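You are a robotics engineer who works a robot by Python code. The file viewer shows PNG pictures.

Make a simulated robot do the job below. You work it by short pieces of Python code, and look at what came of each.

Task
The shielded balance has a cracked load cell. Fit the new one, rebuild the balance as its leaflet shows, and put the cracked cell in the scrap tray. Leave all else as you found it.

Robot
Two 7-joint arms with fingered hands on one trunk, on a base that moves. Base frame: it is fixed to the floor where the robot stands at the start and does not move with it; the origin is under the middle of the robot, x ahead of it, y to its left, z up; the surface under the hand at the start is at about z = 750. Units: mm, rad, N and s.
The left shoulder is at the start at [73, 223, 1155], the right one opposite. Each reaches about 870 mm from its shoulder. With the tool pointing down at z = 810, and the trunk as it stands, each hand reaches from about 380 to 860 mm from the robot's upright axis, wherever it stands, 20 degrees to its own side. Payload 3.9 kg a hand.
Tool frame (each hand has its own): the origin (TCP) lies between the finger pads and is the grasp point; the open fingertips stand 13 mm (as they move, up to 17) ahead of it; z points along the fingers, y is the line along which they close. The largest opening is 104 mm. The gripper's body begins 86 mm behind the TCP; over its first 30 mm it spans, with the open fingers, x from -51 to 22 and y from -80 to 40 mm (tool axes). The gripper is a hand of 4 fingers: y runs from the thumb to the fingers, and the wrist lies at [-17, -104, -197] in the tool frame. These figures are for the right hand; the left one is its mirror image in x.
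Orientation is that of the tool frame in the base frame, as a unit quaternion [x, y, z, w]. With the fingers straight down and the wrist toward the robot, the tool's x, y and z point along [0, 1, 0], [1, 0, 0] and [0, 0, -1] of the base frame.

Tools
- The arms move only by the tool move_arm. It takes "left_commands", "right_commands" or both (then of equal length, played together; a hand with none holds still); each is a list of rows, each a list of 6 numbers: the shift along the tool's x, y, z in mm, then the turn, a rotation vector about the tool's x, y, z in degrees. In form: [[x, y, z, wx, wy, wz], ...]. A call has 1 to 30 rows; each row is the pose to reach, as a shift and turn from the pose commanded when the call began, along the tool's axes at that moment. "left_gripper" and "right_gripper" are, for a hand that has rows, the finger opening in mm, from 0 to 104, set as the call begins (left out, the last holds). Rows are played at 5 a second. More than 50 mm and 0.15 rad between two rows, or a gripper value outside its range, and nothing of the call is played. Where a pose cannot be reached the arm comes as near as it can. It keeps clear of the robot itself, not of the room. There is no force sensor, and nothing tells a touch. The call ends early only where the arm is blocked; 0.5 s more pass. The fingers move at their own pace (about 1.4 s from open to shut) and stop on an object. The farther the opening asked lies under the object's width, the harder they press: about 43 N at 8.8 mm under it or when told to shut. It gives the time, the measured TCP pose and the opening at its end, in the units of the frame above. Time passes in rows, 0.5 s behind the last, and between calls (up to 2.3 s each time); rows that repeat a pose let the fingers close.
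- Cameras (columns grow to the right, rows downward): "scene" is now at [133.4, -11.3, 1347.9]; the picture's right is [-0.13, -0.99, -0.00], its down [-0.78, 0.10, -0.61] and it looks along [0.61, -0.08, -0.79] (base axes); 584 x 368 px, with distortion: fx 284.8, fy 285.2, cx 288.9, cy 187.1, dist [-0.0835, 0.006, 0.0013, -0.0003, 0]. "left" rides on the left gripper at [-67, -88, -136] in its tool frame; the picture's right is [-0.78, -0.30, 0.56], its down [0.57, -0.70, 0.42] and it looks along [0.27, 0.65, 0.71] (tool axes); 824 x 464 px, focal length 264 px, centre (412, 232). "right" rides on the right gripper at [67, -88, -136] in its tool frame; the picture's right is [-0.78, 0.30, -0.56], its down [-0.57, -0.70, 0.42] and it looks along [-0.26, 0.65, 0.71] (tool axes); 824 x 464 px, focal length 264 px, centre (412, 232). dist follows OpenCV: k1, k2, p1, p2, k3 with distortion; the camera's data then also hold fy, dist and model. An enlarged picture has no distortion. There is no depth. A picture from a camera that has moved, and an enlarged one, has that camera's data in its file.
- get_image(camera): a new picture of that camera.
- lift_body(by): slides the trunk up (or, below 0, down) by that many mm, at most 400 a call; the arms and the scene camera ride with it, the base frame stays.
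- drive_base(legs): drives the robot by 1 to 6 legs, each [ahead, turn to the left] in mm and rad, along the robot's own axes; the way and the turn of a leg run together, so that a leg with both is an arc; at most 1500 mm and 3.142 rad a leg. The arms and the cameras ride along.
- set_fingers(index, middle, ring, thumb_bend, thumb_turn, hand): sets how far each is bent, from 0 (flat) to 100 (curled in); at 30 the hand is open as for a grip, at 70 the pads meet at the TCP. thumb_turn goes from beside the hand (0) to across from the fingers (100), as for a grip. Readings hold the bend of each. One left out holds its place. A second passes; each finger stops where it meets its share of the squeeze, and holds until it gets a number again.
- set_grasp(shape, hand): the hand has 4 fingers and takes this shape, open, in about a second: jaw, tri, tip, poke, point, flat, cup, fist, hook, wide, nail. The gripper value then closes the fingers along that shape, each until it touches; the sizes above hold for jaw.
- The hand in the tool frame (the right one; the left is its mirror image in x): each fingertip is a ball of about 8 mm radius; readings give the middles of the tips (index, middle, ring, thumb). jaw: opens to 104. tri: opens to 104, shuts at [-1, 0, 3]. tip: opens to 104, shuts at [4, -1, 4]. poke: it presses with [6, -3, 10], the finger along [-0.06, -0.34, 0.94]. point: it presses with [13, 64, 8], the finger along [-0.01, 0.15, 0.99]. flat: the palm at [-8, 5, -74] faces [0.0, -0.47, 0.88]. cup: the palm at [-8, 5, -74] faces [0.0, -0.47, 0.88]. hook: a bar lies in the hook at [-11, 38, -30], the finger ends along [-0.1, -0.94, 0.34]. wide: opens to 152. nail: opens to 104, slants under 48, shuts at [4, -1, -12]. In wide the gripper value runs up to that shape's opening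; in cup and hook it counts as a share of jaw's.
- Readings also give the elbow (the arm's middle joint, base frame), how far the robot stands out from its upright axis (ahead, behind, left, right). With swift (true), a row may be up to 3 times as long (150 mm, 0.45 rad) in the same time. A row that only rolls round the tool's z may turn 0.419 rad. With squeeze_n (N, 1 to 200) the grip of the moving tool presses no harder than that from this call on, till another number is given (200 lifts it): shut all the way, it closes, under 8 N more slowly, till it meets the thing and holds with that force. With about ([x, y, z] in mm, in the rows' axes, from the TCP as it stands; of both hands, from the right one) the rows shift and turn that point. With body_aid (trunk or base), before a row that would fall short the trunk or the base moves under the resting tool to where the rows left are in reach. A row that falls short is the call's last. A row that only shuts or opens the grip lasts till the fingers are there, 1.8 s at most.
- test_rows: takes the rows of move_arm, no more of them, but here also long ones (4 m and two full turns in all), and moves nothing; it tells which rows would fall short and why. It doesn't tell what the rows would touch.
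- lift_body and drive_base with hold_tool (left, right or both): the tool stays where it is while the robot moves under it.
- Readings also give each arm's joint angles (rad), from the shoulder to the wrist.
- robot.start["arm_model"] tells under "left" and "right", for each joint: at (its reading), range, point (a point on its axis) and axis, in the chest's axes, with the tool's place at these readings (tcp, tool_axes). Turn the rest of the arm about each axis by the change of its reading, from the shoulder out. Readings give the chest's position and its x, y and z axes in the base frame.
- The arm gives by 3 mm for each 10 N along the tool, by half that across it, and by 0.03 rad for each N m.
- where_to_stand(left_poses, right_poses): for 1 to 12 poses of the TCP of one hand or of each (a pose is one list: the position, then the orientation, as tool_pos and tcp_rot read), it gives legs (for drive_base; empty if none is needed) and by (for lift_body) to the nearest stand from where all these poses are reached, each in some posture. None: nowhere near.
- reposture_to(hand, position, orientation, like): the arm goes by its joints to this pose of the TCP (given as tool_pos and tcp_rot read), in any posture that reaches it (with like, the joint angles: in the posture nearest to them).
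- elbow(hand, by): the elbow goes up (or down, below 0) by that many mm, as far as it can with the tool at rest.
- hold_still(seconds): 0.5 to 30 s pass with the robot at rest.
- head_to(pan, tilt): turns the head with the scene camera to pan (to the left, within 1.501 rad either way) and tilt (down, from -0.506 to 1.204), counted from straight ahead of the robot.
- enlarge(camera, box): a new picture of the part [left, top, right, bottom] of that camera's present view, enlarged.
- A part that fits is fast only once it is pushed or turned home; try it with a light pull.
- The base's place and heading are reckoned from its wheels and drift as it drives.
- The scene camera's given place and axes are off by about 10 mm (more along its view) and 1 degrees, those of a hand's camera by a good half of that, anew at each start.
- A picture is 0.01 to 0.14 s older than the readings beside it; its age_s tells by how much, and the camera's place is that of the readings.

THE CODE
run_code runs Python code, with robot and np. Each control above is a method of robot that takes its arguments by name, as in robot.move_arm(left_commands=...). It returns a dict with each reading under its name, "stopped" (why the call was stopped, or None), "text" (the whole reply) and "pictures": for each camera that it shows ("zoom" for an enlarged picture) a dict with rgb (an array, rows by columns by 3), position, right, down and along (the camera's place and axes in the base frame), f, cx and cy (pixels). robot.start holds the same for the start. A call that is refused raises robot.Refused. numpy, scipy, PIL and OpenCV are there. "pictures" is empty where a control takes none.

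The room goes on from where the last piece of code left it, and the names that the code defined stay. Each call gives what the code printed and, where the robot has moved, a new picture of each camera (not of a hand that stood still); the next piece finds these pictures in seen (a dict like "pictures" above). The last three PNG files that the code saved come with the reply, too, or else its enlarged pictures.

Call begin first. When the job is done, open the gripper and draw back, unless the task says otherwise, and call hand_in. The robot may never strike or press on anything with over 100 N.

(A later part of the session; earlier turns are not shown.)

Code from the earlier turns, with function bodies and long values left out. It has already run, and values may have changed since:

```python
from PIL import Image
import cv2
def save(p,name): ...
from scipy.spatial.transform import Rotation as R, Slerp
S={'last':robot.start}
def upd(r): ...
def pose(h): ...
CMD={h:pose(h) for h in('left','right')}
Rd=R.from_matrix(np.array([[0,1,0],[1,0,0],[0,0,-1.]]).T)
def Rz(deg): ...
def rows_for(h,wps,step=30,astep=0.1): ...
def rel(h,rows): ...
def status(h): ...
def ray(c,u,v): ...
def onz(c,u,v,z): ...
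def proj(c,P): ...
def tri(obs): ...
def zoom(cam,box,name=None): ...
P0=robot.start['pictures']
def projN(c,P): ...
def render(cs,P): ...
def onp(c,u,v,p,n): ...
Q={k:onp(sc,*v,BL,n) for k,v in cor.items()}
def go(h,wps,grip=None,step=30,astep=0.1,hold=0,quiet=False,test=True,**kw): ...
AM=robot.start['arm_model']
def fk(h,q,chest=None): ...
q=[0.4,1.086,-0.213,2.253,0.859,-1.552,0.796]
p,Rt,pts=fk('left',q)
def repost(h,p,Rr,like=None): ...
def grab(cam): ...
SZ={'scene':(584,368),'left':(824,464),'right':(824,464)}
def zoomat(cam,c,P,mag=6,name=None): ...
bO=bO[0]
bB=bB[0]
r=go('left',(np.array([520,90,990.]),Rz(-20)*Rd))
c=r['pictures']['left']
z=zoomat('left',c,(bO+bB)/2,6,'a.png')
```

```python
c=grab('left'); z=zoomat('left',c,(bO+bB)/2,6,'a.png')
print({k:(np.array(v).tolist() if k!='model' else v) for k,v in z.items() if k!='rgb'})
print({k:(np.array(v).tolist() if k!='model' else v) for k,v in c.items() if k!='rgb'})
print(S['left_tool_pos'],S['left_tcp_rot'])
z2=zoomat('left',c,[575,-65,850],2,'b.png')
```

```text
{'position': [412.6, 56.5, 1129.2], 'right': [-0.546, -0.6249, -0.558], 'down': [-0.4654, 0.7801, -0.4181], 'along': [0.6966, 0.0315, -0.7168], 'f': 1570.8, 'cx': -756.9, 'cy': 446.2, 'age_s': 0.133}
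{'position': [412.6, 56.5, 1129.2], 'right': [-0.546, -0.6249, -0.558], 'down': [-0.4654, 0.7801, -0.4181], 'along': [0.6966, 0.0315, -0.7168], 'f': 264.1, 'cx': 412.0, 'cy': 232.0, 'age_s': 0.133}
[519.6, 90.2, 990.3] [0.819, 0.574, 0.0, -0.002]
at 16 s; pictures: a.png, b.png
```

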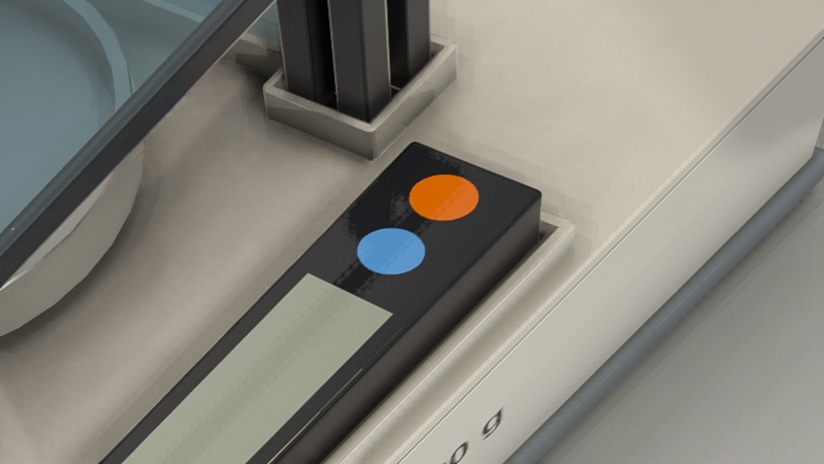

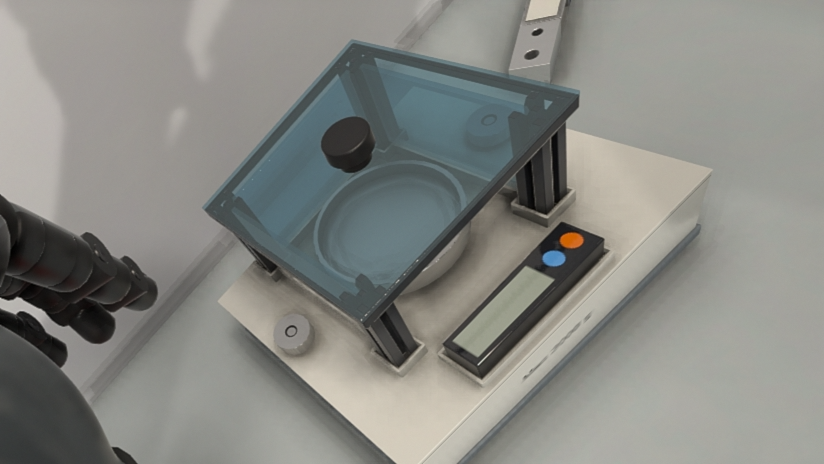

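```python
def blobs(z):
    hsv=cv2.cvtColor(z['rgb'],cv2.COLOR_RGB2HSV).astype(int); out={}
    for n,m in dict(O=(hsv[...,0]>5)&(hsv[...,0]<22)&(hsv[...,1]>160)&(hsv[...,2]>90),B=(hsv[...,0]>98)&(hsv[...,0]<115)&(hsv[...,1]>100)&(hsv[...,2]>105)).items():
        k,lab,st,ce=cv2.connectedComponentsWithStats(m.astype(np.uint8))
        best=None
        for i in range(1,k):
            if st[i,4]<80: continue
            cs,_=cv2.findContours((lab==i).astype(np.uint8),cv2.RETR_EXTERNAL,cv2.CHAIN_APPROX_NONE)
            e=cv2.fitEllipse(cs[0]); fill=st[i,4]/(np.pi/4*(e[1][0]+1)*(e[1][1]+1))
            if 0.9<fill<1.06 and (best is None or st[i,4]>best[1]): best=(ce[i],st[i,4])
        if best: out[n]=best[0]
    return out
CAL=[]
def calshot(h):
    c=grab(h); z=zoomat(h,c,(bO+bB)/2,6)
    d=dict(h=h,c=c,z=z,b=blobs(z),z2=zoomat(h,c,[575,-65,850],2))
    if h!='scene': d.update(pos=np.array(S[h+'_tool_pos']),rot=R.from_quat(S[h+'_tcp_rot']),cmd=CMD[h],q=S[h+'_joint angles'],chest=S['chest position'])
    CAL.append(d); print(h,{k:v.round(1) for k,v in d['b'].items()})
def Rxyz(yaw=0,pitch=0,roll=0):
    # pitch>0: fingers point forward (along tool +y); roll about base-like x
    return Rz(yaw)*R.from_euler('y',-pitch,degrees=True)*R.from_euler('x',roll,degrees=True)*Rd
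calshot('left')
for p,a in [((520,60,975),(-50,0,0)),((560,20,990),(-75,-10,0)),((480,20,980),(-30,0,15)),((440,40,920),(-20,20,0)),((430,0,880),(0,25,0)),((450,-60,970),(-30,-10,-15)),((540,90,1060),(0,-15,0)),((560,160,930),(-60,10,0)),((520,130,900),(-35,15,-10))]:
    try:
        go('left',(np.array(p,float),Rxyz(*a)) if p[2]>0 else None,hold=2) if False else None
        p0=CMD['left'][0]; zt=max(p0[2],p[2],985)
        go('left',[(np.r_[p0[:2],zt],None),(np.array([p[0],p[1],zt]),Rxyz(*a)),(np.array(p,float),None)],hold=2)
        calshot('left')
    except RuntimeError as e: print(p,e)
```

```text
left {'O': array([443.4, 197.2]), 'B': array([390.7, 250.9])}
left pos [520.   61.4 973.3] err [ 0.   1.4 -1.7] aerr [ 0.1 -0.1 -0.1] w 103.5 q [0.703, 0.846, -0.583, 2.196, 1.065, -1.379, 0.288] t 18.0
left {'O': array([417.9, 195.6]), 'B': array([404. , 248.9])}
left pos [560.2  20.9 989.8] err [ 0.2  0.9 -0.2] aerr [-0.2  0.2 -0.1] w 103.5 q [1.037, 0.656, -0.689, 1.78, 1.36, -1.534, -0.178] t 19.9
left {'O': array([390.5, 194.1]), 'B': array([403.6, 246. ])}
left pos [480.5  18.5 979.8] err [ 0.5 -1.5 -0.2] aerr [ 0.1 -0.1  0.1] w 103.5 q [0.895, 0.716, -0.942, 2.334, 0.569, -1.726, 0.836] t 22.6
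left {'O': array([448.1, 185.8]), 'B': array([414.4, 250.5])}
left pos [441.4  39.8 919.7] err [ 1.4 -0.2 -0.3] aerr [ 0.1 -0.  -0.1] w 103.5 q [-0.12, 0.215, -0.745, 2.457, -0.281, -1.293, 0.36] t 25.0
left {'O': array([453.3, 200.6]), 'B': array([400.9, 249.7])}
left pos [431.   -0.6 880.6] err [ 1.  -0.6  0.6] aerr [0.2 0.1 0.1] w 103.5 q [0.007, 0.29, -1.061, 2.199, -0.792, -1.396, 1.03] t 27.8
left {'O': array([475. , 214.1]), 'B': array([399.6, 261.1])}
left pos [448.2 -61.5 970.5] err [-1.8 -1.5  0.5] aerr [-0.   0.  -0.2] w 103.5 q [0.588, 0.127, -0.588, 2.135, 0.562, -1.895, 0.7] t 31.3
left {'O': array([443.1, 198. ]), 'B': array([403.2, 243.6])}
left pos [ 538.    90.1 1061.8] err [-2.   0.1  1.8] aerr [-0.2  0.   0. ] w 103.5 q [1.178, 0.942, -0.782, 2.051, 1.234, -1.777, 1.208] t 33.7
left {'O': array([449.8, 207.2]), 'B': array([382.5, 238.7])}
left pos [559.2 160.4 928.9] err [-0.8  0.4 -1.1] aerr [ 0.   0.1 -0.2] w 103.5 q [0.524, 1.138, -0.48, 2.037, 1.511, -0.976, -0.307] t 38.0
left {'O': array([402.6, 210.9]), 'B': array([398.4, 248.8])}
left pos [519.7 129.2 898.7] err [-0.3 -0.8 -1.3] aerr [-0.2 -0.3 -0.3] w 103.5 q [0.241, 1.131, -0.51, 2.276, 0.939, -0.742, 0.4] t 40.4
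left {'O': array([432.9, 207.6]), 'B': array([399.7, 250.6])}
at 40 s; pictures: scene, left, 098_zoom.png, 102_zoom.png, 103_zoom.png
```

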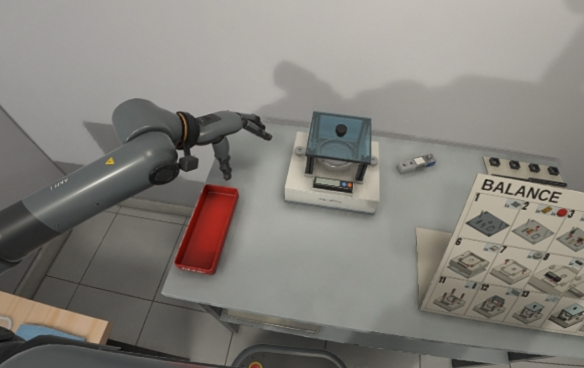

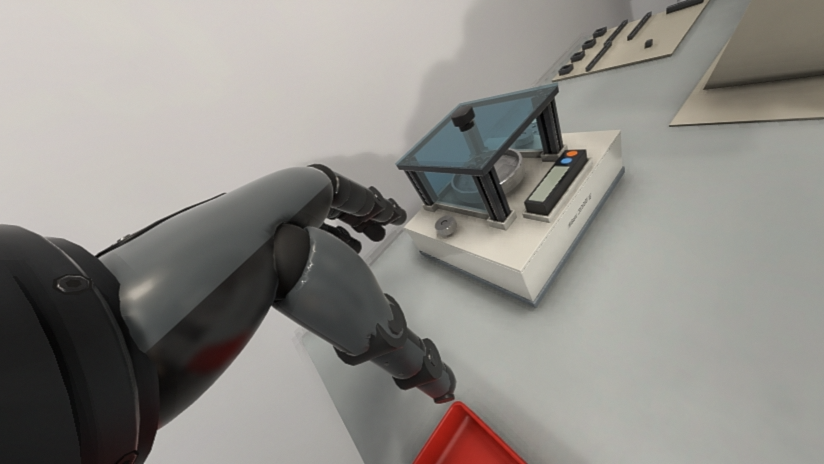

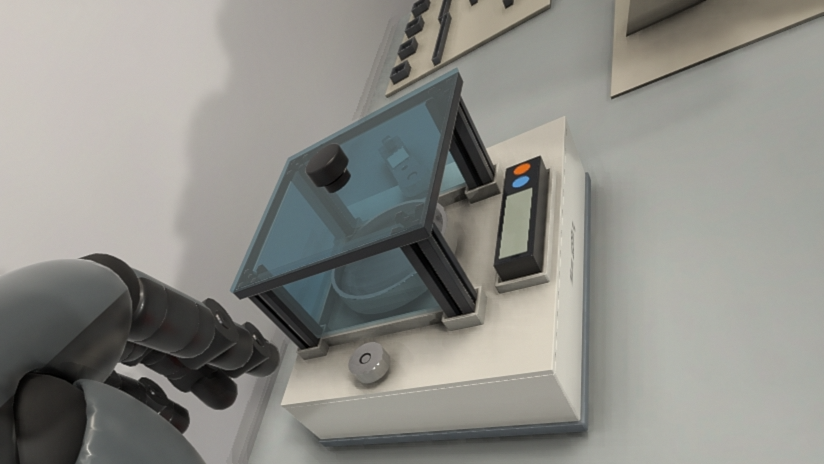

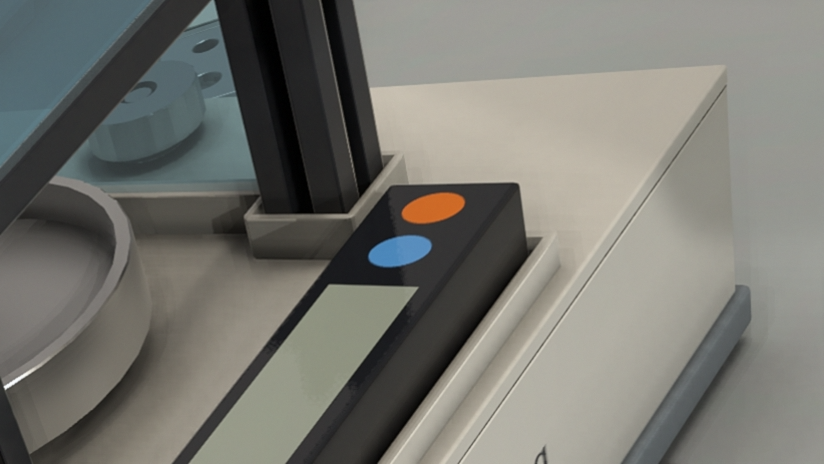

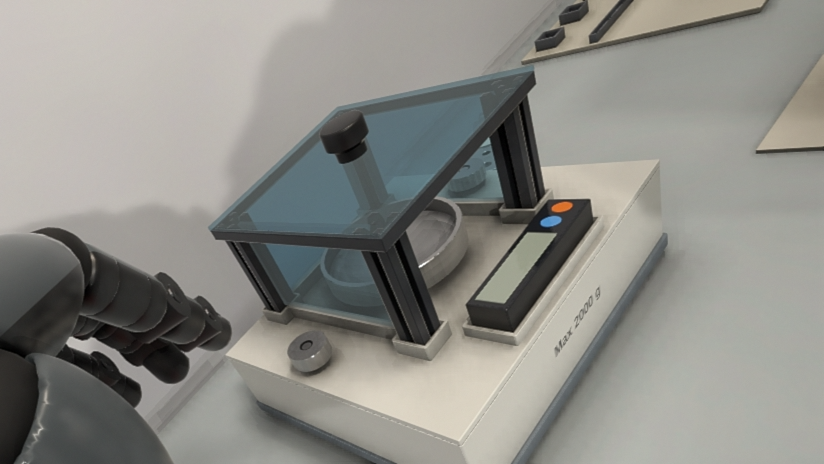

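```python
go('left',[(np.array([520,150,1000.]),None),(np.array([520,280,1030.]),Rd)])
go('right',[(np.array([560,-290,1230.]),Rd),(np.array([545,-240,1040.]),Rd)],hold=2)
def armpts(h):
    return fk(h,S[h+'_joint angles'])[2]
LEAF=np.array([Q['TL'],Q['TR'],Q['BR'],Q['BL']])
_a,_b=np.meshgrid(np.linspace(0,1,30),np.linspace(0,1,20))
LP=(Q['TL']*((1-_a)*(1-_b))[...,None]+Q['TR']*(_a*(1-_b))[...,None]+Q['BL']*((1-_a)*_b)[...,None]+Q['BR']*(_a*_b)[...,None]).reshape(-1,3)
def segd(a,b,P):
    t=np.clip((P-a)@(b-a)/((b-a)@(b-a)),0,1); return np.linalg.norm(P-(a+t[:,None]*(b-a)),axis=1).min()
def leafclear(h='right'):
    p=armpts(h); tp=pose(h)[0]
    return np.array([segd(p[1],p[3],LP),segd(p[3],p[5],LP),segd(p[5],p[6],LP),segd(p[6],tp,LP)]).round(0)
calshot('right'); print(leafclear())
for p,a in [((520,-200,1000),(20,0,0)),((520,-170,985),(50,0,0)),((560,-140,990),(75,-10,0)),((480,-140,990),(30,0,-15)),((450,-130,960),(20,15,0)),((450,-60,970),(30,-10,15)),((540,-210,1060),(0,-15,0)),((440,-90,930),(0,15,0))]:
    try:
        p0=CMD['right'][0]; zt=max(p0[2],p[2],985)
        go('right',[(np.r_[p0[:2],zt],None),(np.array([p[0],p[1],zt]),Rxyz(*a)),(np.array(p,float),None)],hold=2)
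        calshot('right'); print(leafclear(),S['right_elbow'])
    except RuntimeError as e: print(p,e)
```

```text
left pos [ 521.2  279.2 1030.6] err [ 1.2 -0.8  0.6] aerr [-0.1 -0.1 -0. ] w 103.5 q [0.38, 1.546, -0.22, 2.347, 1.15, -1.276, 0.955] t 43.3
right pos [ 543.4 -238.2 1041.8] err [-1.6  1.8  1.8] aerr [-0.2  0.  -0.1] w 103.7 q [-0.569, 2.29, 0.628, 2.218, 1.422, -0.787, 1.178] t 48.4
right {'O': array([448.5, 278.7]), 'B': array([376.6, 234.6])}
[402. 240. 200. 121.]
right pos [ 519.8 -199.9 1000.6] err [-0.2  0.1  0.6] aerr [-0.  -0.3 -0. ] w 103.7 q [-0.642, 2.292, 0.611, 2.283, 1.398, -0.56, 0.929] t 50.5
right {'O': array([420.5, 302.5]), 'B': array([381.6, 245.1])}
[399. 200. 161. 102.] [159.9, -442.8, 1323.5]
right pos [ 521.  -169.7  985.9] err [1.  0.3 0.9] aerr [-0.   0.3  0.1] w 103.7 q [-0.885, 2.363, 0.888, 2.091, 2.091, -0.508, -0.11] t 52.8
right {'O': array([391.5, 303.5]), 'B': array([388.4, 241.6])}
[385. 187. 154. 116.] [188.7, -429.0, 1318.7]
(560, -140, 990) NOT MOVED: right hand would fall short: row 6, 7, 8, 9 (row 6: joint 1, 2 at its end (1 is at the shoulder); short by 12.0 mm and 0.105 rad; another posture of the arm reaches the last pose; with body_aid the robot looks for a place from which the rows are in reach)
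right pos [ 479.  -138.7  988.9] err [-1.   1.3 -1.1] aerr [ 0.1 -0.2  0. ] w 103.7 q [-0.712, 2.412, 0.717, 2.452, 1.007, -0.719, 1.169] t 54.7
right {'O': array([391.1, 311.9]), 'B': array([369.5, 247.6])}
[396. 224. 187. 135.] [181.2, -415.4, 1337.9]
(450, -130, 960) NOT MOVED: right hand would fall short: row 4, 5, 6, 7, 8 (row 4: joint 1, 4 at its end (1 is at the shoulder); short by 11.0 mm and 0.105 rad; another posture of the arm reaches the last pose; with body_aid the robot looks for a place from which the rows are in reach)
right pos [449.  -60.1 970.3] err [-1.  -0.1  0.3] aerr [-0.3  0.1 -0.1] w 103.7 q [-0.892, 2.532, 0.963, 2.272, 1.775, -0.506, 0.887] t 56.8
right {}
[380. 210. 189. 181.] [218.6, -391.2, 1330.1]
right pos [ 541.8 -208.6 1063.7] err [1.8 1.4 3.7] aerr [-0.1 -0.   0.2] w 103.7 q [-0.771, 2.449, 0.96, 1.953, 1.88, -1.038, 0.904] t 59.3
right {'O': array([440.5, 276.6]), 'B': array([386.9, 239.5])}
[392. 288. 246. 140.] [192.2, -406.0, 1337.2]
(440, -90, 930) NOT MOVED: right hand would fall short: row 6, 7, 8, 9, 10, 11, 12, 13, 14 (row 6: joint 1, 4 at its end (1 is at the shoulder); short by 15.0 mm and 0.052 rad; another posture of the arm reaches the last pose; with body_aid the robot looks for a place from which the rows are in reach)
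at 59 s; pictures: scene, right, left, 133_zoom.png, 137_zoom.png, 138_zoom.png
```

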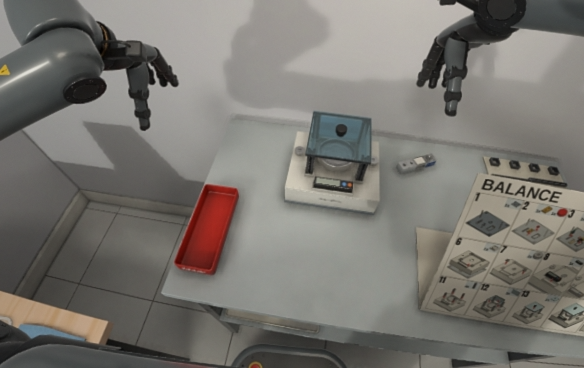

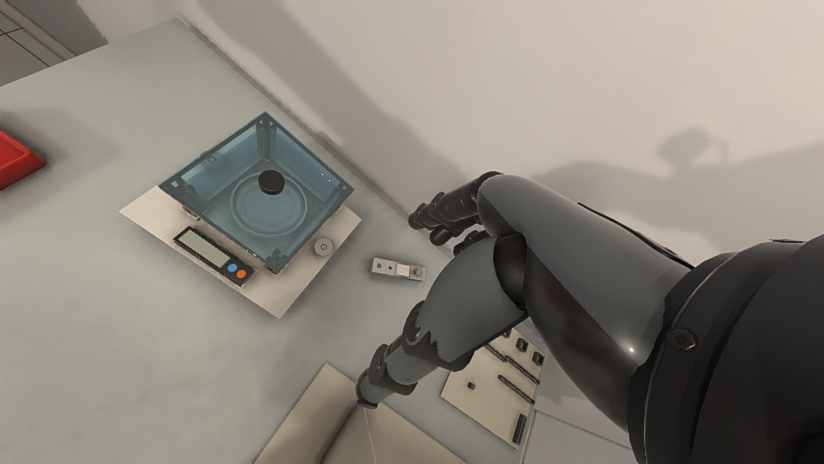

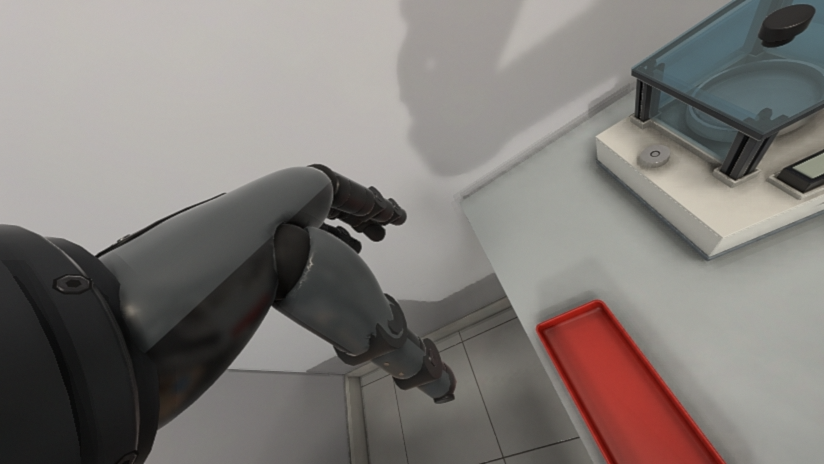

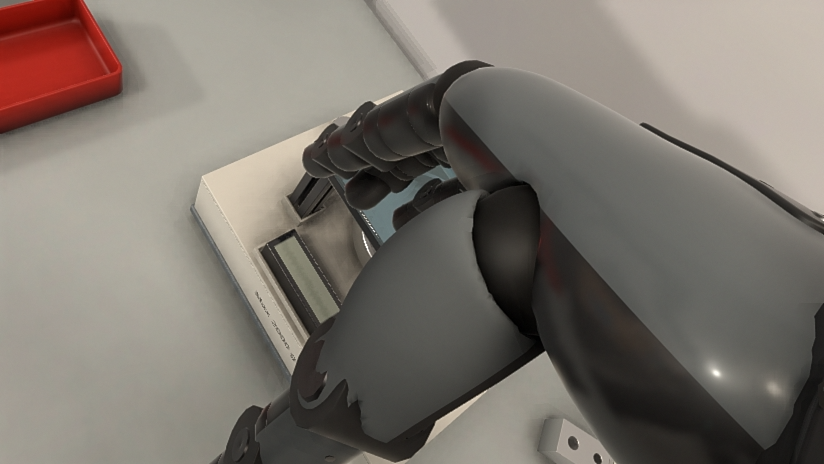

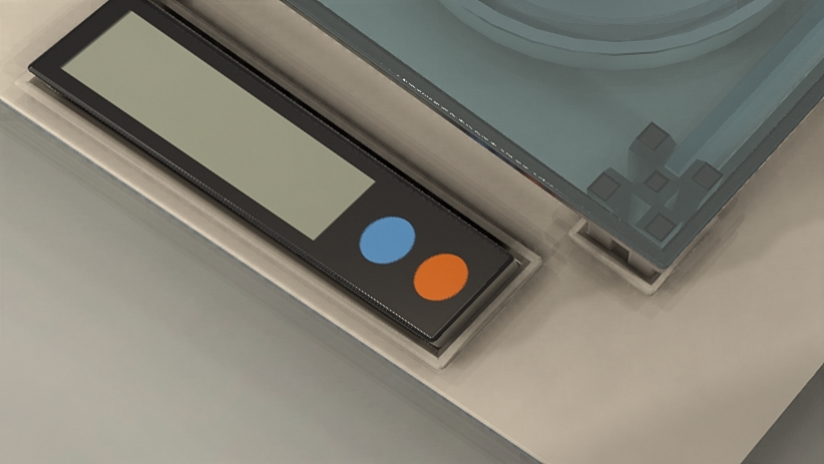

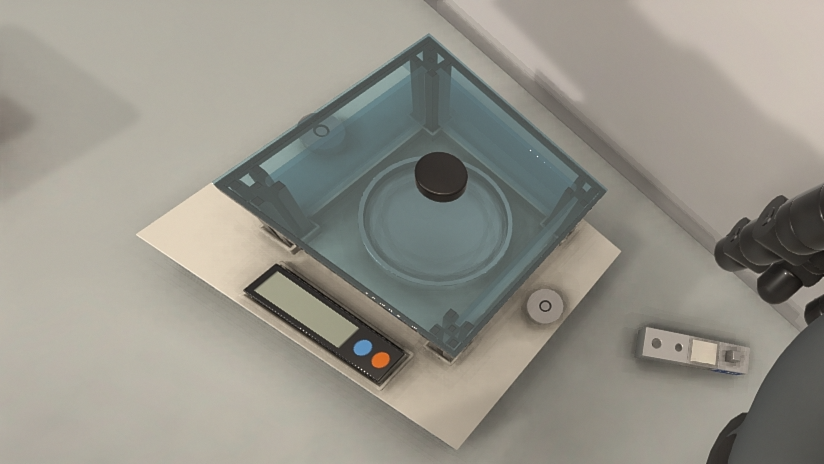

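```python
from scipy.optimize import least_squares
def camR(c): 
    return R.from_matrix(np.array([c['right'],c['down'],c['along']]).T)
for h in('left','right'):
    for d in CAL:
        if d['h']==h:
            c=d['c']; print(h,d['rot'].inv().apply(c['position']-d['pos']),np.degrees((d['rot'].inv()*camR(c)).as_rotvec()),' cmd',d['cmd'][1].inv().apply(c['position']-d['cmd'][0]),np.degrees((d['cmd'][1].inv()*camR(c)).as_rotvec()), 'fk',fk(h,d['q'],d['chest'])[0]-d['pos'])
```

```text
left [ -67.87  -89.53 -138.76] [ -36.03  -46.77 -139.81]  cmd [ -68.21  -89.47 -139.2 ] [ -36.15  -46.48 -139.83] fk [-0.66  0.92 -0.43]
left [ -68.06  -87.82 -137.87] [ -36.06  -46.98 -139.97]  cmd [ -67.33  -88.87 -136.1 ] [ -36.14  -46.85 -139.81] fk [ 0.41 -0.51  0.05]
left [ -68.49  -88.17 -135.85] [ -36.24  -47.2  -139.74]  cmd [ -67.39  -89.43 -135.53] [ -35.99  -47.47 -139.68] fk [-0.38 -0.62 -0.38]
left [ -67.6   -89.76 -137.1 ] [ -35.8   -46.92 -139.85]  cmd [ -69.1   -88.44 -137.05] [ -35.99  -46.82 -139.84] fk [-0.56  0.25 -0.51]
left [ -69.85  -89.02 -138.51] [ -35.86  -47.13 -139.8 ]  cmd [ -69.47  -87.98 -137.69] [ -35.84  -47.14 -139.69] fk [-0.94 -1.05  0.26]
left [ -67.82  -90.06 -136.89] [ -35.82  -47.11 -139.89]  cmd [ -68.9   -88.79 -136.84] [ -36.04  -46.93 -139.75] fk [-0.27  0.05 -0.98]
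left [ -68.2   -88.91 -137.16] [ -36.    -47.24 -139.93]  cmd [ -70.09  -89.94 -137.  ] [ -35.86  -47.19 -139.72] fk [0.5  0.57 0.67]
left [ -68.13  -89.7  -136.83] [ -36.02  -47.01 -139.81]  cmd [ -67.4   -92.05 -138.39] [ -35.71  -47.06 -139.91] fk [0.38 0.01 0.38]
left [ -67.48  -87.97 -138.26] [ -36.03  -46.83 -139.73]  cmd [ -67.45  -89.06 -137.45] [ -35.81  -46.83 -139.58] fk [0.89 2.18 2.2 ]
left [ -69.06  -88.86 -138.28] [ -36.08  -46.84 -139.89]  cmd [ -68.78  -90.12 -136.54] [ -35.84  -47.31 -139.56] fk [-0.03  2.22  0.58]
right [  68.89  -88.5  -136.9 ] [-36.18  46.93 139.84]  cmd [  71.2  -90.  -138.5] [-36.41  46.85 139.83] fk [-0.34  0.1   0.33]
right [  68.5   -87.58 -136.59] [-35.94  46.84 139.99]  cmd [  69.03  -88.21 -136.7 ] [-36.19  47.07 139.92] fk [0.54 1.78 1.27]
right [  67.83  -88.04 -135.01] [-36.28  46.94 139.72]  cmd [  66.66  -86.87 -136.4 ] [-35.94  46.79 139.75] fk [-0.18 -0.11 -0.3 ]
right [  67.26  -88.5  -135.53] [-36.07  46.85 139.77]  cmd [  69.19  -89.1  -134.59] [-36.17  47.07 139.74] fk [ 1.13 -0.24  0.86]
right [  66.29  -86.46 -136.25] [-35.93  47.09 139.75]  cmd [  67.49  -86.84 -136.26] [-36.21  46.81 139.88] fk [ 1.53  0.64 -0.12]
right [  66.19  -88.51 -135.72] [-35.98  46.89 139.84]  cmd [  67.8   -88.   -139.48] [-36.14  46.9  139.61] fk [-0.82 -0.87 -1.56]
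at 59 s; pictures: none, as the robot has not moved
```

```python
NOM={}
for h in('left','right'):
    ds=[d for d in CAL if d['h']==h]
    NOM[h]=(np.mean([d['rot'].inv().apply(d['c']['position']-d['pos']) for d in ds],0),R.concatenate([d['rot'].inv()*camR(d['c']) for d in ds]).mean())
def campose(d,src):
    t,Rm=NOM[d['h']]
    if src=='cam': return np.array(d['c']['position']),camR(d['c'])
    if src=='tool': p,Rr=d['pos'],d['rot']
    if src=='cmd': p,Rr=d['cmd']
    return p+Rr.apply(t),Rr*Rm
def resid(x,src,ds):
    out=[]
    for d in ds:
        k=6 if d['h']=='left' else 12
        p,Rc=campose(d,src); p=p+Rc.apply(x[k:k+3]); Rc=Rc*R.from_rotvec(x[k+3:k+6]/200)
        z=d['z']
        for n,P in(('O',x[0:3]),('B',x[3:6])):
            if n in d['b']:
                q=Rc.inv().apply(P-p)
                out+=list(q[:2]-(d['b'][n]+0.5-[z['cx'],z['cy']])/z['f']*q[2])
    return np.r_[out,x[6:]*0.02]
for src in('cam','tool','cmd'):
    f=least_squares(resid,np.r_[bO,bB,np.zeros(12)],args=(src,CAL))
    print(src,np.sqrt(np.mean(f.fun[:-12]**2)),f.x)
    if src=='cam': print(f.fun[:-12].reshape(-1,4))
```

```text
cam 0.5498043770016052 [505.52 -99.35 837.67 506.56 -87.11 837.64  -0.56  -3.08  -0.27  -1.64   1.85   0.85   6.52  -2.95   0.97   0.55  -1.57  -2.69]
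[[ 0.33 -0.13  0.42 -0.15]
 [ 0.28 -0.19  0.31 -0.16]
 [ 0.27 -0.33  0.34 -0.29]
 [-1.62 -0.22 -1.54 -0.34]
 [ 0.25  0.78  0.38  0.75]
 [ 0.43 -0.54  0.49 -0.54]
 [-0.23  0.47 -0.14  0.57]
 [-0.18 -0.2  -0.14 -0.17]
 [ 0.68 -0.15  0.81 -0.15]
 [-0.62  0.49 -0.52  0.51]
 [ 0.05  0.23  0.18  0.11]
 [-0.41 -0.22 -0.38 -0.36]
 [-1.06  0.7  -0.94  0.54]
 [ 1.14 -0.36  1.21 -0.52]
 [ 0.07  0.01  0.13 -0.13]]
tool 0.5628510158373787 [505.09 -97.81 835.   506.18 -85.52 835.06   4.51   0.76  -0.93  -0.37  -1.01   1.7   -1.83 -11.26  -7.2   -4.3    4.16  -3.49]
cmd 0.7126150680325141 [504.84 -97.44 835.4  505.92 -85.06 835.64  -1.67  -1.22   3.05  -1.4    3.83   2.69  -3.24  -7.28 -17.45  -0.51   7.05  -2.96]
at 59 s; pictures: none, as the robot has not moved
```

```python
A,Bv,Cv=CAL[0]['z2'],CAL[-1]['z2'],CAL[9]['z2']
F0={}
for n,obs in dict(lidBL=[(A,204,208),(Bv,429,34),(Cv,209,228)],lidBR=[(A,352,40),(Bv,607,190),(Cv,338,106)],lidFR=[(A,579,91),(Bv,453,359),(Cv,535,66)],lidFL=[(A,364,324),(Bv,214,183),(Cv,383,238)],
  hFR=[(A,713,170),(Bv,458,450),(Cv,660,160)],hFL=[(Bv,136,235),(Cv,460,443)],hBL=[(A,218,301),(Cv,226,356)],nutL=[(A,291,331),(Bv,321,131),(Cv,306,345)],knob=[(A,348,140),(Bv,441,173),(Cv,342,122)],
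  lcdBR=[(A,535,266),(Bv,357,328)],lcdFR=[(A,555,279),(Bv,341,347)],lcdFL=[(A,478,357),(Bv,257,288)],lcdBL=[(A,455,340),(Bv,277,271)],nutR=[(A,489,120),(Bv,545,306)]).items():
    F0[n],e=tri(obs); print(n,F0[n],e)
F0['hBR']=F0['hFR']+F0['hBL']-F0['hFL']
# contact sheets of crops round predicted features
names=['lidBL','lidBR','lidFR','lidFL','hFR','hFL','hBL','hBR','lcdBR','lcdFR','lcdFL','lcdBL']
def crop(img,u,v,r,s):
    M=np.array([[s,0,-(u-r)*s],[0,s,-(v-r)*s]],float); return cv2.warpAffine(np.ascontiguousarray(img),M,(2*r*s,2*r*s),flags=cv2.INTER_CUBIC)
rows=[]
for d in CAL:
    rows.append(np.hstack([crop(d['z2']['rgb'],*proj(d['z2'],F0[n]),20,2) for n in names]))
Image.fromarray(np.vstack(rows)).save('a.png')
```

```text
lidBL [670.27  -6.1  901.66] [2.48 3.59 1.42]
lidBR [ 656.93 -141.61  904.09] [2.75 4.01 1.45]
lidFR [ 521.69 -130.6   902.53] [2.53 3.51 1.26]
lidFL [534.19   5.65 898.78] [1.73 2.22 0.51]
hFR [ 481.83 -165.04  820.89] [1.55 2.31 0.85]
hFL [499.09  46.74 818.26] [1.71 1.71]
hBL [687.96  30.37 817.03] [0.93 0.93]
nutL [604.17  20.2  834.59] [2.68 3.61 1.15]
knob [595.19 -68.19 921.48] [1.37 2.66 1.47]
lcdBR [511.77 -75.73 842.93] [0.43 0.43]
lcdFR [500.06 -74.97 839.98] [1.85 1.85]
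lcdFL [505.09 -21.68 839.44] [1.54 1.54]
lcdBL [518.06 -23.26 842.27] [1.82 1.82]
nutR [ 586.74 -155.42  838.64] [2.77 2.77]
at 59 s; pictures: a.png
```

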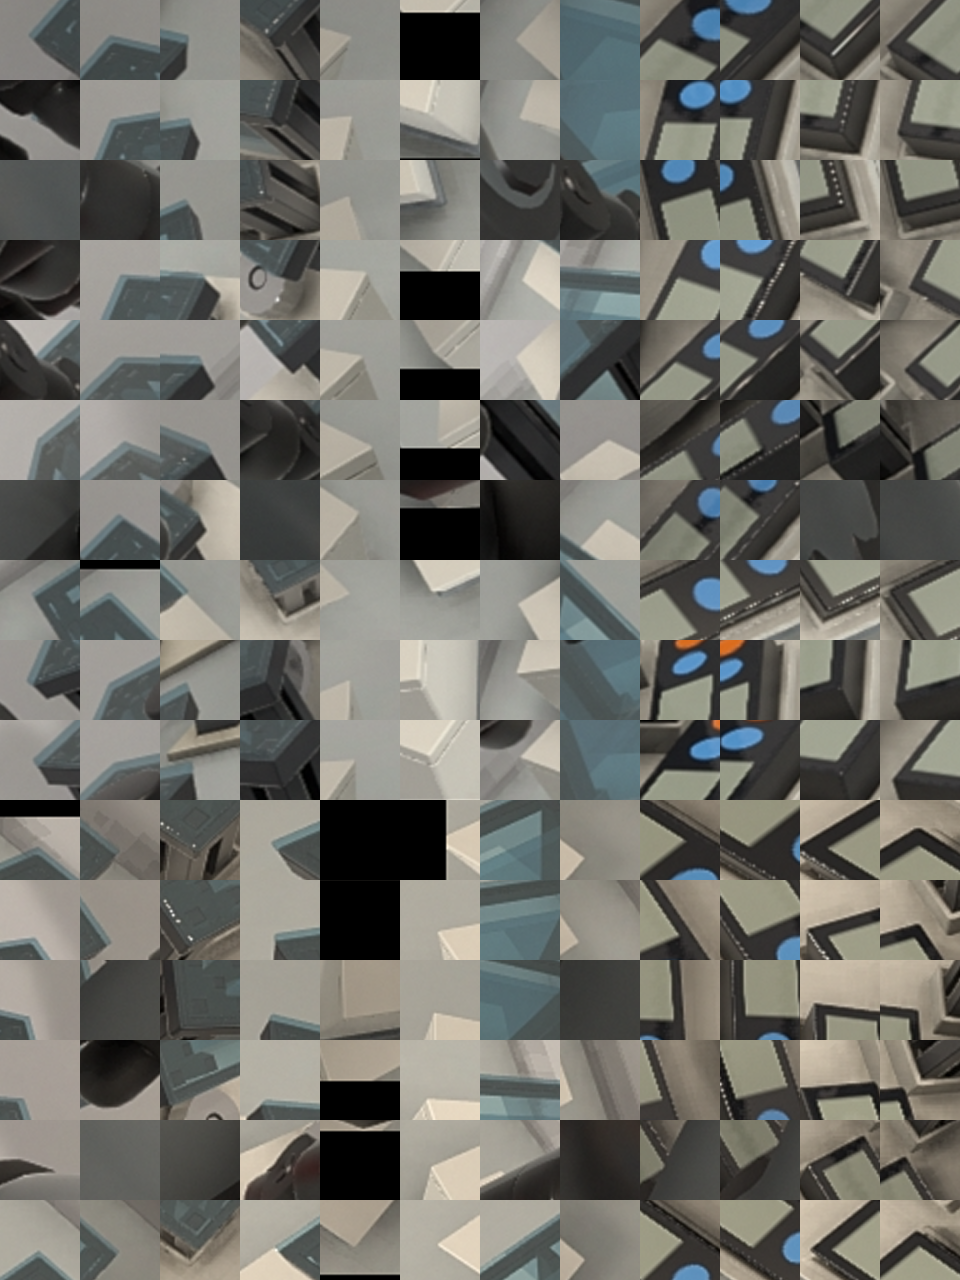

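```python
import scipy.sparse as sp
OBS=[]  # (view, name, x, y (normalised), sigma)
def nrm(z,u,v): return ((u+0.5-z['cx'])/z['f'],(v+0.5-z['cy'])/z['f'])
for i,d in enumerate(CAL):
    for n,uv in d['b'].items(): OBS.append((i,n,*nrm(d['z'],*uv),0.7/d['z']['f']))
clicks=dict(lidBL=[(0,204,208),(15,429,34),(9,209,228)],lidBR=[(0,352,40),(15,607,190),(9,338,106)],lidFR=[(0,579,91),(15,453,359),(9,535,66)],lidFL=[(0,364,324),(15,214,183),(9,383,238)],
  hFR=[(0,713,170),(15,458,450),(9,660,160)],hFL=[(15,136,235),(9,460,443)],hBL=[(0,218,301),(9,226,356)],hBR=[(15,621,251)],nutL=[(0,291,331),(15,321,131),(9,306,345),(8,365,358)],knob=[(0,348,140),(15,441,173),(9,342,122)],
  lcdBR=[(0,535,266),(15,357,328)],lcdFR=[(0,555,279),(15,341,347)],lcdBL=[(0,455,340),(15,277,271)],lcdFL=[(15,257,288)],nutR=[(0,489,120),(15,545,306)])
for n,l in clicks.items():
    for i,u,v in l: OBS.append((i,n,*nrm(CAL[i]['z2'],u-.5,v-.5),1.5/CAL[i]['z2']['f']))
F=dict(F0); F['O']=bO;F['B']=bB; PN=list(F)
def viewpose(d):
    p1,R1=campose(d,'cam'); return p1,R1
def BA(OBS,F,x0=None):
    NP=len(PN);NV=len(CAL)
    vi=np.array([o[0] for o in OBS]);pi=np.array([PN.index(o[1]) for o in OBS]);xy=np.array([o[2:4] for o in OBS]);sg=np.array([o[4] for o in OBS])
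    hp=np.array([0 if d['h']=='left' else 1 for d in CAL]); VP=np.array([viewpose(d)[0] for d in CAL]);VR=R.concatenate([viewpose(d)[1] for d in CAL])
    Fi=np.array([F[n] for n in PN])
    def poses(x):
        m=x[3*NP:3*NP+12].reshape(2,6)[hp]; e=x[3*NP+12:].reshape(NV,6)
        return VP+VR.apply(m[:,:3])+e[:,:3], VR*R.from_rotvec(np.radians(m[:,3:]))*R.from_rotvec(np.radians(e[:,3:]))
    def f(x):
        P=x[:3*NP].reshape(-1,3); p,Rc=poses(x)
        q=Rc[vi].inv().apply(P[pi]-p[vi]); r=(q[:,:2]/q[:,2:]-xy)/sg[:,None]
        r=r/np.sqrt(np.sqrt(1+(r**2).sum(1,keepdims=True)/4))
        return np.r_[r.ravel(),(x[3*NP:3*NP+12].reshape(2,6)/[5,5,5,.6,.6,.6]).ravel(),(x[3*NP+12:].reshape(NV,6)/[.45,.45,.45,.08,.08,.08]).ravel(),(P-Fi).ravel()/20]
    if x0 is None: x0=np.r_[Fi.ravel(),np.zeros(12+6*NV)]
    s=least_squares(f,x0); x=s.x
    cov=np.linalg.inv(s.jac.T@s.jac)
    return x,dict(zip(PN,x[:3*NP].reshape(-1,3))),poses(x),s.fun[:2*len(OBS)].reshape(-1,2),np.sqrt(np.diag(cov))
x,F1,(vp,vr),res,sd=BA(OBS,F)
def withpose(c,p,Rc):
    c=dict(c);M=Rc.as_matrix();c.update(position=np.array(p),right=M[:,0],down=M[:,1],along=M[:,2]);return c
for it in range(2):
    O2=list(OBS)
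    for i,d in enumerate(CAL):
        for key in('z2','z'):
            z=withpose(d[key],vp[i],vr[i]); g=cv2.cvtColor(z['rgb'],cv2.COLOR_RGB2GRAY).astype(np.float32)
            for n in names:
                if n=='lidFL' and d['h']=='left' or n=='lidFR' and d['h']=='right' or n=='hFL' and d['h']=='left': continue
                uv=proj(z,F1[n])-.5
                if not(10<uv[0]<814 and 10<uv[1]<454): continue
                w=4 if key=='z2' else 7
                c2=cv2.cornerSubPix(g,np.array([[uv]],np.float32),(w,w),(-1,-1),(3,40,0.01))[0,0]
                dd=np.linalg.norm(c2-uv); patch=g[int(uv[1])-4:int(uv[1])+5,int(uv[0])-4:int(uv[0])+5]
                if 0<dd<(3 if key=='z2' else 5) and patch.std()>5: O2.append((i,n,*nrm(z,*c2),1.0/z['f']))
    x,F1,(vp,vr),res,sd=BA(O2,F1,x)
    NP=len(PN);print(len(O2),np.sqrt((res**2).mean()),'\n',x[3*NP:3*NP+12].reshape(2,6),'\n',sd[3*NP:3*NP+12].reshape(2,6))
for j,n in enumerate(PN): print(n,F1[n],sd[3*j:3*j+3])
print(x[3*NP+12:].reshape(-1,6))
```

```text
207 0.571242130002587 
 [[ 2.02 -2.17 -0.01 -0.39  0.18  0.24]
 [ 3.51 -1.33 -2.63  0.22  0.3  -0.37]] 
 [[0.87 0.94 0.82 0.13 0.12 0.1 ]
 [1.01 1.08 0.89 0.17 0.14 0.12]]
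224 0.5246632050568335 
 [[ 2.28 -2.64 -0.02 -0.44  0.14  0.29]
 [ 3.09 -0.92 -2.94  0.24  0.39 -0.33]] 
 [[0.84 0.91 0.81 0.13 0.12 0.1 ]
 [0.96 1.05 0.87 0.16 0.14 0.12]]
lidBL [672.19  -7.78 898.45] [0.66 0.59 0.83]
lidBR [ 659.9  -146.01  898.46] [0.67 0.59 0.83]
lidFR [ 522.59 -133.79  897.87] [0.52 0.57 0.85]
lidFL [534.4    3.57 897.14] [0.53 0.57 0.86]
hFR [ 481.82 -169.12  815.96] [0.52 0.53 0.82]
hFL [500.14  45.22 816.09] [0.57 0.66 1.02]
hBL [685.5   28.91 815.6 ] [0.79 0.65 1.  ]
nutL [605.47  18.32 831.31] [0.84 0.73 1.17]
knob [596.36 -70.92 918.93] [0.88 0.75 1.1 ]
lcdBR [511.78 -79.16 837.69] [0.45 0.47 0.78]
lcdFR [499.98 -76.95 836.46] [0.44 0.47 0.76]
lcdFL [506.12 -24.28 838.16] [0.46 0.5  0.81]
lcdBL [519.59 -25.1  837.12] [0.46 0.5  0.78]
nutR [ 590.09 -160.11  831.04] [1.15 1.16 2.24]
hBR [ 667.13 -184.94  815.9 ] [0.82 0.7  1.01]
O [505.58 -99.44 836.45] [0.45 0.46 0.75]
B [506.63 -87.19 836.48] [0.44 0.46 0.75]
[[-0.08 -0.29 -0.07 -0.    0.04 -0.04]
 [-0.11 -0.05 -0.    0.02  0.02  0.01]
 [-0.09 -0.13  0.01  0.03  0.01 -0.  ]
 [ 0.67 -0.    0.4   0.04 -0.12 -0.06]
 [-0.04  0.26 -0.53 -0.08  0.04  0.03]
 [ 0.19 -0.2   0.03  0.03  0.01  0.04]
 [-0.08  0.39  0.21 -0.05 -0.04  0.  ]
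 [ 0.06 -0.25  0.11  0.07  0.03  0.02]
 [-0.45  0.05 -0.07 -0.01  0.05  0.  ]
 [ 0.26  0.33 -0.14 -0.05 -0.03  0.  ]
 [ 0.01 -0.36 -0.18 -0.02  0.04 -0.07]
 [ 0.02  0.1   0.19  0.05 -0.   -0.02]
 [-0.54 -0.05 -0.04 -0.02 -0.08 -0.01]
 [ 0.42  0.33  0.47  0.07  0.1   0.07]
 [-0.2  -0.13 -0.27 -0.05 -0.04 -0.02]
 [-0.05  0.02 -0.1  -0.02 -0.    0.04]]
at 59 s; pictures: none, as the robot has not moved
```

```python
MNT={'left':x[3*NP:3*NP+6].copy(),'right':x[3*NP+6:3*NP+12].copy(),'scene':np.zeros(6)}
def fix(cam,c):
    m=MNT[cam];Rc=camR(c)
    c=withpose(c,np.array(c['position'])+Rc.apply(m[:3]),Rc*R.from_rotvec(np.radians(m[3:]))); c['cam']=cam; return c
def grab(cam):
    r=robot.get_image(camera=cam); upd(r); return fix(cam,r['pictures'][cam])
def zoom(cam,box,name=None):
    r=robot.enlarge(camera=cam,box=[int(round(b)) for b in box]); p=fix(cam,r['pictures']['zoom'])
    if name: save(p,name)
    return p
VZ=[withpose(d['z2'],vp[i],vr[i]) for i,d in enumerate(CAL)]; VZ6=[withpose(d['z'],vp[i],vr[i]) for i,d in enumerate(CAL)]; VC=[withpose(d['c'],vp[i],vr[i]) for i,d in enumerate(CAL)]
C0=np.mean([F1[k] for k in('lidBL','lidBR','lidFR','lidFL')],0); C0[2]=0
e=F1['hFL']-F1['hFR']+F1['hBL']-F1['hBR']; e2=F1['hBL']-F1['hFL']+F1['hBR']-F1['hFR']
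print(C0,np.degrees(np.arctan2(-e[0],e[1])),np.degrees(np.arctan2(e2[1],e2[0])))
YAW=-4.9
def B(x,y,z): return C0+Rz(YAW).apply([x,y,z])
def Bi(P): return Rz(-YAW).apply(np.array(P)-C0)
for n in PN: print(n,Bi(F1[n]))
c=grab('scene'); zs1=zoomat('scene',c,B(-20,0,850),2.8,'a.png'); zs2=zoomat('scene',c,B(-90,0,830),6,'b.png'); print(blobs(zs2))
c=grab('right'); zc=zoomat('right',c,[650,-285,770],6,'c.png')
```

```text
[597.27 -71.     0.  ] -4.896817854774047 -4.953703814643839
lidBL [ 69.25  69.4  898.45]
lidBR [ 68.81 -69.38 898.46]
lidFR [-69.05 -68.94 897.87]
lidFL [-69.01  68.93 897.14]
hFR [-106.64 -107.62  815.96]
hFL [-106.7   107.5   816.09]
hBL [ 79.37 107.09 815.6 ]
nutL [  0.54  89.7  831.31]
knob [ -0.91   0.01 918.93]
lcdBR [-84.48 -15.42 837.69]
lcdFR [-96.42 -14.24 836.46]
lcdFL [-94.8   38.77 838.16]
lcdBL [-81.31  39.1  837.12]
nutR [  0.46 -89.39 831.04]
hBR [  79.34 -107.56  815.9 ]
O [-88.93 -36.17 836.45]
B [-88.92 -23.86 836.48]
{'O': array([362.22, 173.13]), 'B': array([329.2 , 168.43])}
at 59 s; pictures: a.png, b.png, c.png
```

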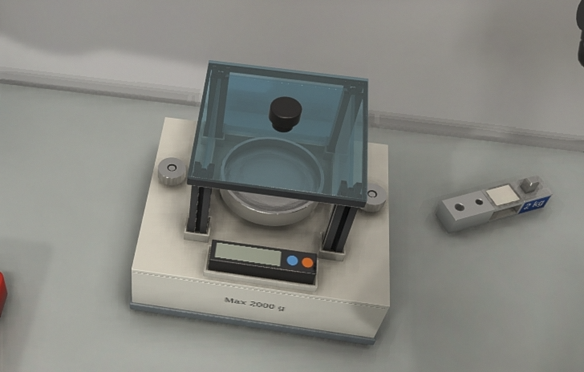

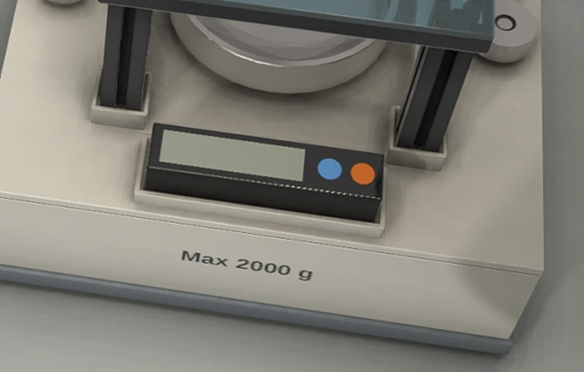

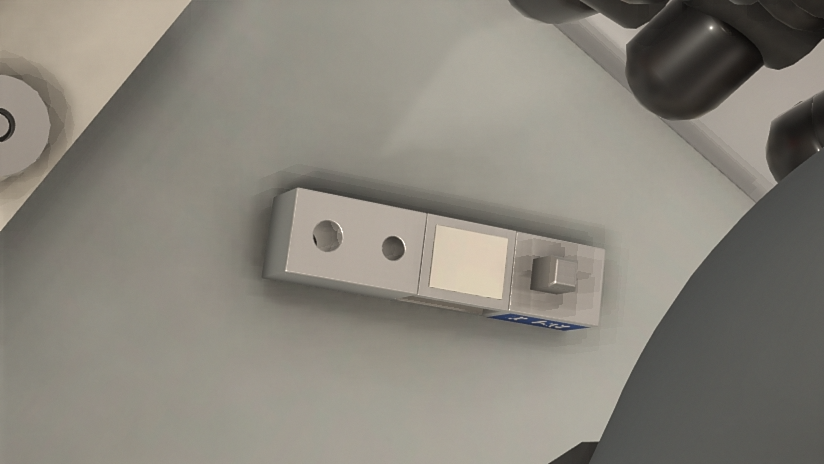

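```python
so=[(zs1,'lidBL',208,61),(zs1,'lidBR',367,65),(zs1,'lidFR',366,203),(zs1,'lidFL',188,181),(zs1,'hFL',130,270),(zs1,'hFR',390,309),(zs1,'hBL',165,117),(zs1,'hBR',387,144),(zs1,'nutL',171.5,167),(zs1,'nutR',372,194),(zs1,'knob',285,107),(zs2,'O',362.7,173.6),(zs2,'B',329.7,168.9),(zs2,'nutR',505,23),(zs2,'hFR',544,270)]
def fs(m):
    out=[]
    for z,n,u,v in so:
        Rc=camR(z);zz=withpose(z,z['position']+Rc.apply(m[:3]),Rc*R.from_rotvec(np.radians(m[3:])))
        out+=list(proj(zz,F1[n])-[u,v])
    return np.r_[out,m/[10,10,10,1,1,1]]
s=least_squares(fs,np.zeros(6));print(s.x,s.fun[:-6].round(1))
MNT['scene']=s.x
zs1=fix('scene',zs1);zs2=fix('scene',zs2)
def draw(c,lines,name=None,col=(0,255,0),img=None,scale=1):
    im=np.ascontiguousarray(c['rgb']).copy() if img is None else img
    if scale!=1 and img is None: im=cv2.resize(im,None,fx=scale,fy=scale,interpolation=cv2.INTER_CUBIC)
    for L in lines:
        uv=np.array([proj(c,P) for P in L])*scale-0.5
        if not np.all(np.abs(uv)<2e4): continue
        if len(L)==1: cv2.drawMarker(im,tuple(int(round(a)) for a in uv[0]),col,cv2.MARKER_CROSS,9,1)
        else: cv2.polylines(im,[np.round(uv*16).astype(np.int32)],False,col,1,cv2.LINE_AA,4)
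    if name: Image.fromarray(im).save(name)
    return im
def circ(P,r,n=40): return [np.array(P)+[r*np.cos(t),r*np.sin(t),0] for t in np.linspace(0,2*np.pi,n+1)]
def rectB(x0,x1,y0,y1,z): return [B(x0,y0,z),B(x1,y0,z),B(x1,y1,z),B(x0,y1,z),B(x0,y0,z)]
def onv(c,u,v,P,n):  # on a vertical plane through P with normal n
    return onp(c,u,v,np.array(P),np.array(n,float))
EX=Rz(YAW).apply([1,0,0]);EY=Rz(YAW).apply([0,1,0])
z=VZ6[9]
fr=B(-106.7,0,0)
for uv in[(727,66),(725,86),(735,288),(750,289),(750,322)]: print(uv,Bi(onv(z,*uv,fr,EX)),Bi(onv(z,*uv,B(0,-107.5,0),EY)))
z=VZ[9]
for uv in[(460,443),(660,160),(661,232),(667,236),(667,249)]: print(uv,Bi(onv(z,*uv,fr,EX)))
print('socket FR',[Bi(onz(VZ6[0],*uv,816)) for uv in[(268,121),(372,160),(456,72)]])
print('cell',tri([(zc,327,235),(zs1,459,207)]),tri([(zc,393,247),(zs1,479,202)]),tri([(zc,286,271),(zs1,452,220)]),tri([(zc,297,188),(zs1,441,202)]))
L=[circ(B(0,0,845),43),circ(B(0,0,832),43),circ(B(0,89.6,831),11),circ(B(0,-89.6,831),11),circ(B(0,0,919),12),rectB(-69,69,-69,69,898),rectB(-69,69,-69,69,890)]
draw(VZ[9],L,'a.png',scale=2);draw(VZ[0],L,'b.png',scale=2);draw(VZ[15],L,'c.png',scale=2);
```

```text
[ 5.28 -7.32 -2.59 -1.    0.4   0.79] [-0.9 -1.1  0.8 13.2  0.2 -1.8 -1.9 -2.2  0.1  0.4  0.2 -2.1 -0.7 -1.2  0.8 -1.7 -1.1 -0.3  0.2 -1.6 -0.   0.6  0.   0.6 -0.3  0.7  0.4 -3.6  1.   1. ]
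(727, 66) [-106.7  -107.48  815.99] [-106.69 -107.5   815.98]
(725, 86) [-106.7  -106.27  812.54] [-106.25 -107.5   811.75]
(735, 288) [-106.7  -106.89  765.05] [-106.48 -107.5   764.57]
(750, 289) [-106.7  -113.98  759.31] [-109.03 -107.5   764.41]
(750, 322) [-106.7  -113.4   751.14] [-108.82 -107.5   755.94]
(460, 443) [-106.7   107.27  815.29]
(660, 160) [-106.7  -107.81  815.65]
(661, 232) [-106.7  -105.04  767.71]
(667, 236) [-106.7  -113.31  758.24]
(667, 249) [-106.7  -112.62  748.51]
socket FR [array([-46.72, -46.82, 816.  ]), array([-67.12, -47.58, 816.  ]), array([-66.94, -69.44, 816.  ])]
cell (array([ 634.49, -262.78,  766.81]), array([0.08, 0.08])) (array([ 643.84, -283.83,  765.25]), array([0.2, 0.2])) (array([ 619.07, -256.32,  764.66]), array([1.59, 1.59])) (array([ 642.7 , -247.86,  763.01]), array([0.05, 0.05]))
at 59 s; pictures: a.png, b.png, c.png
```

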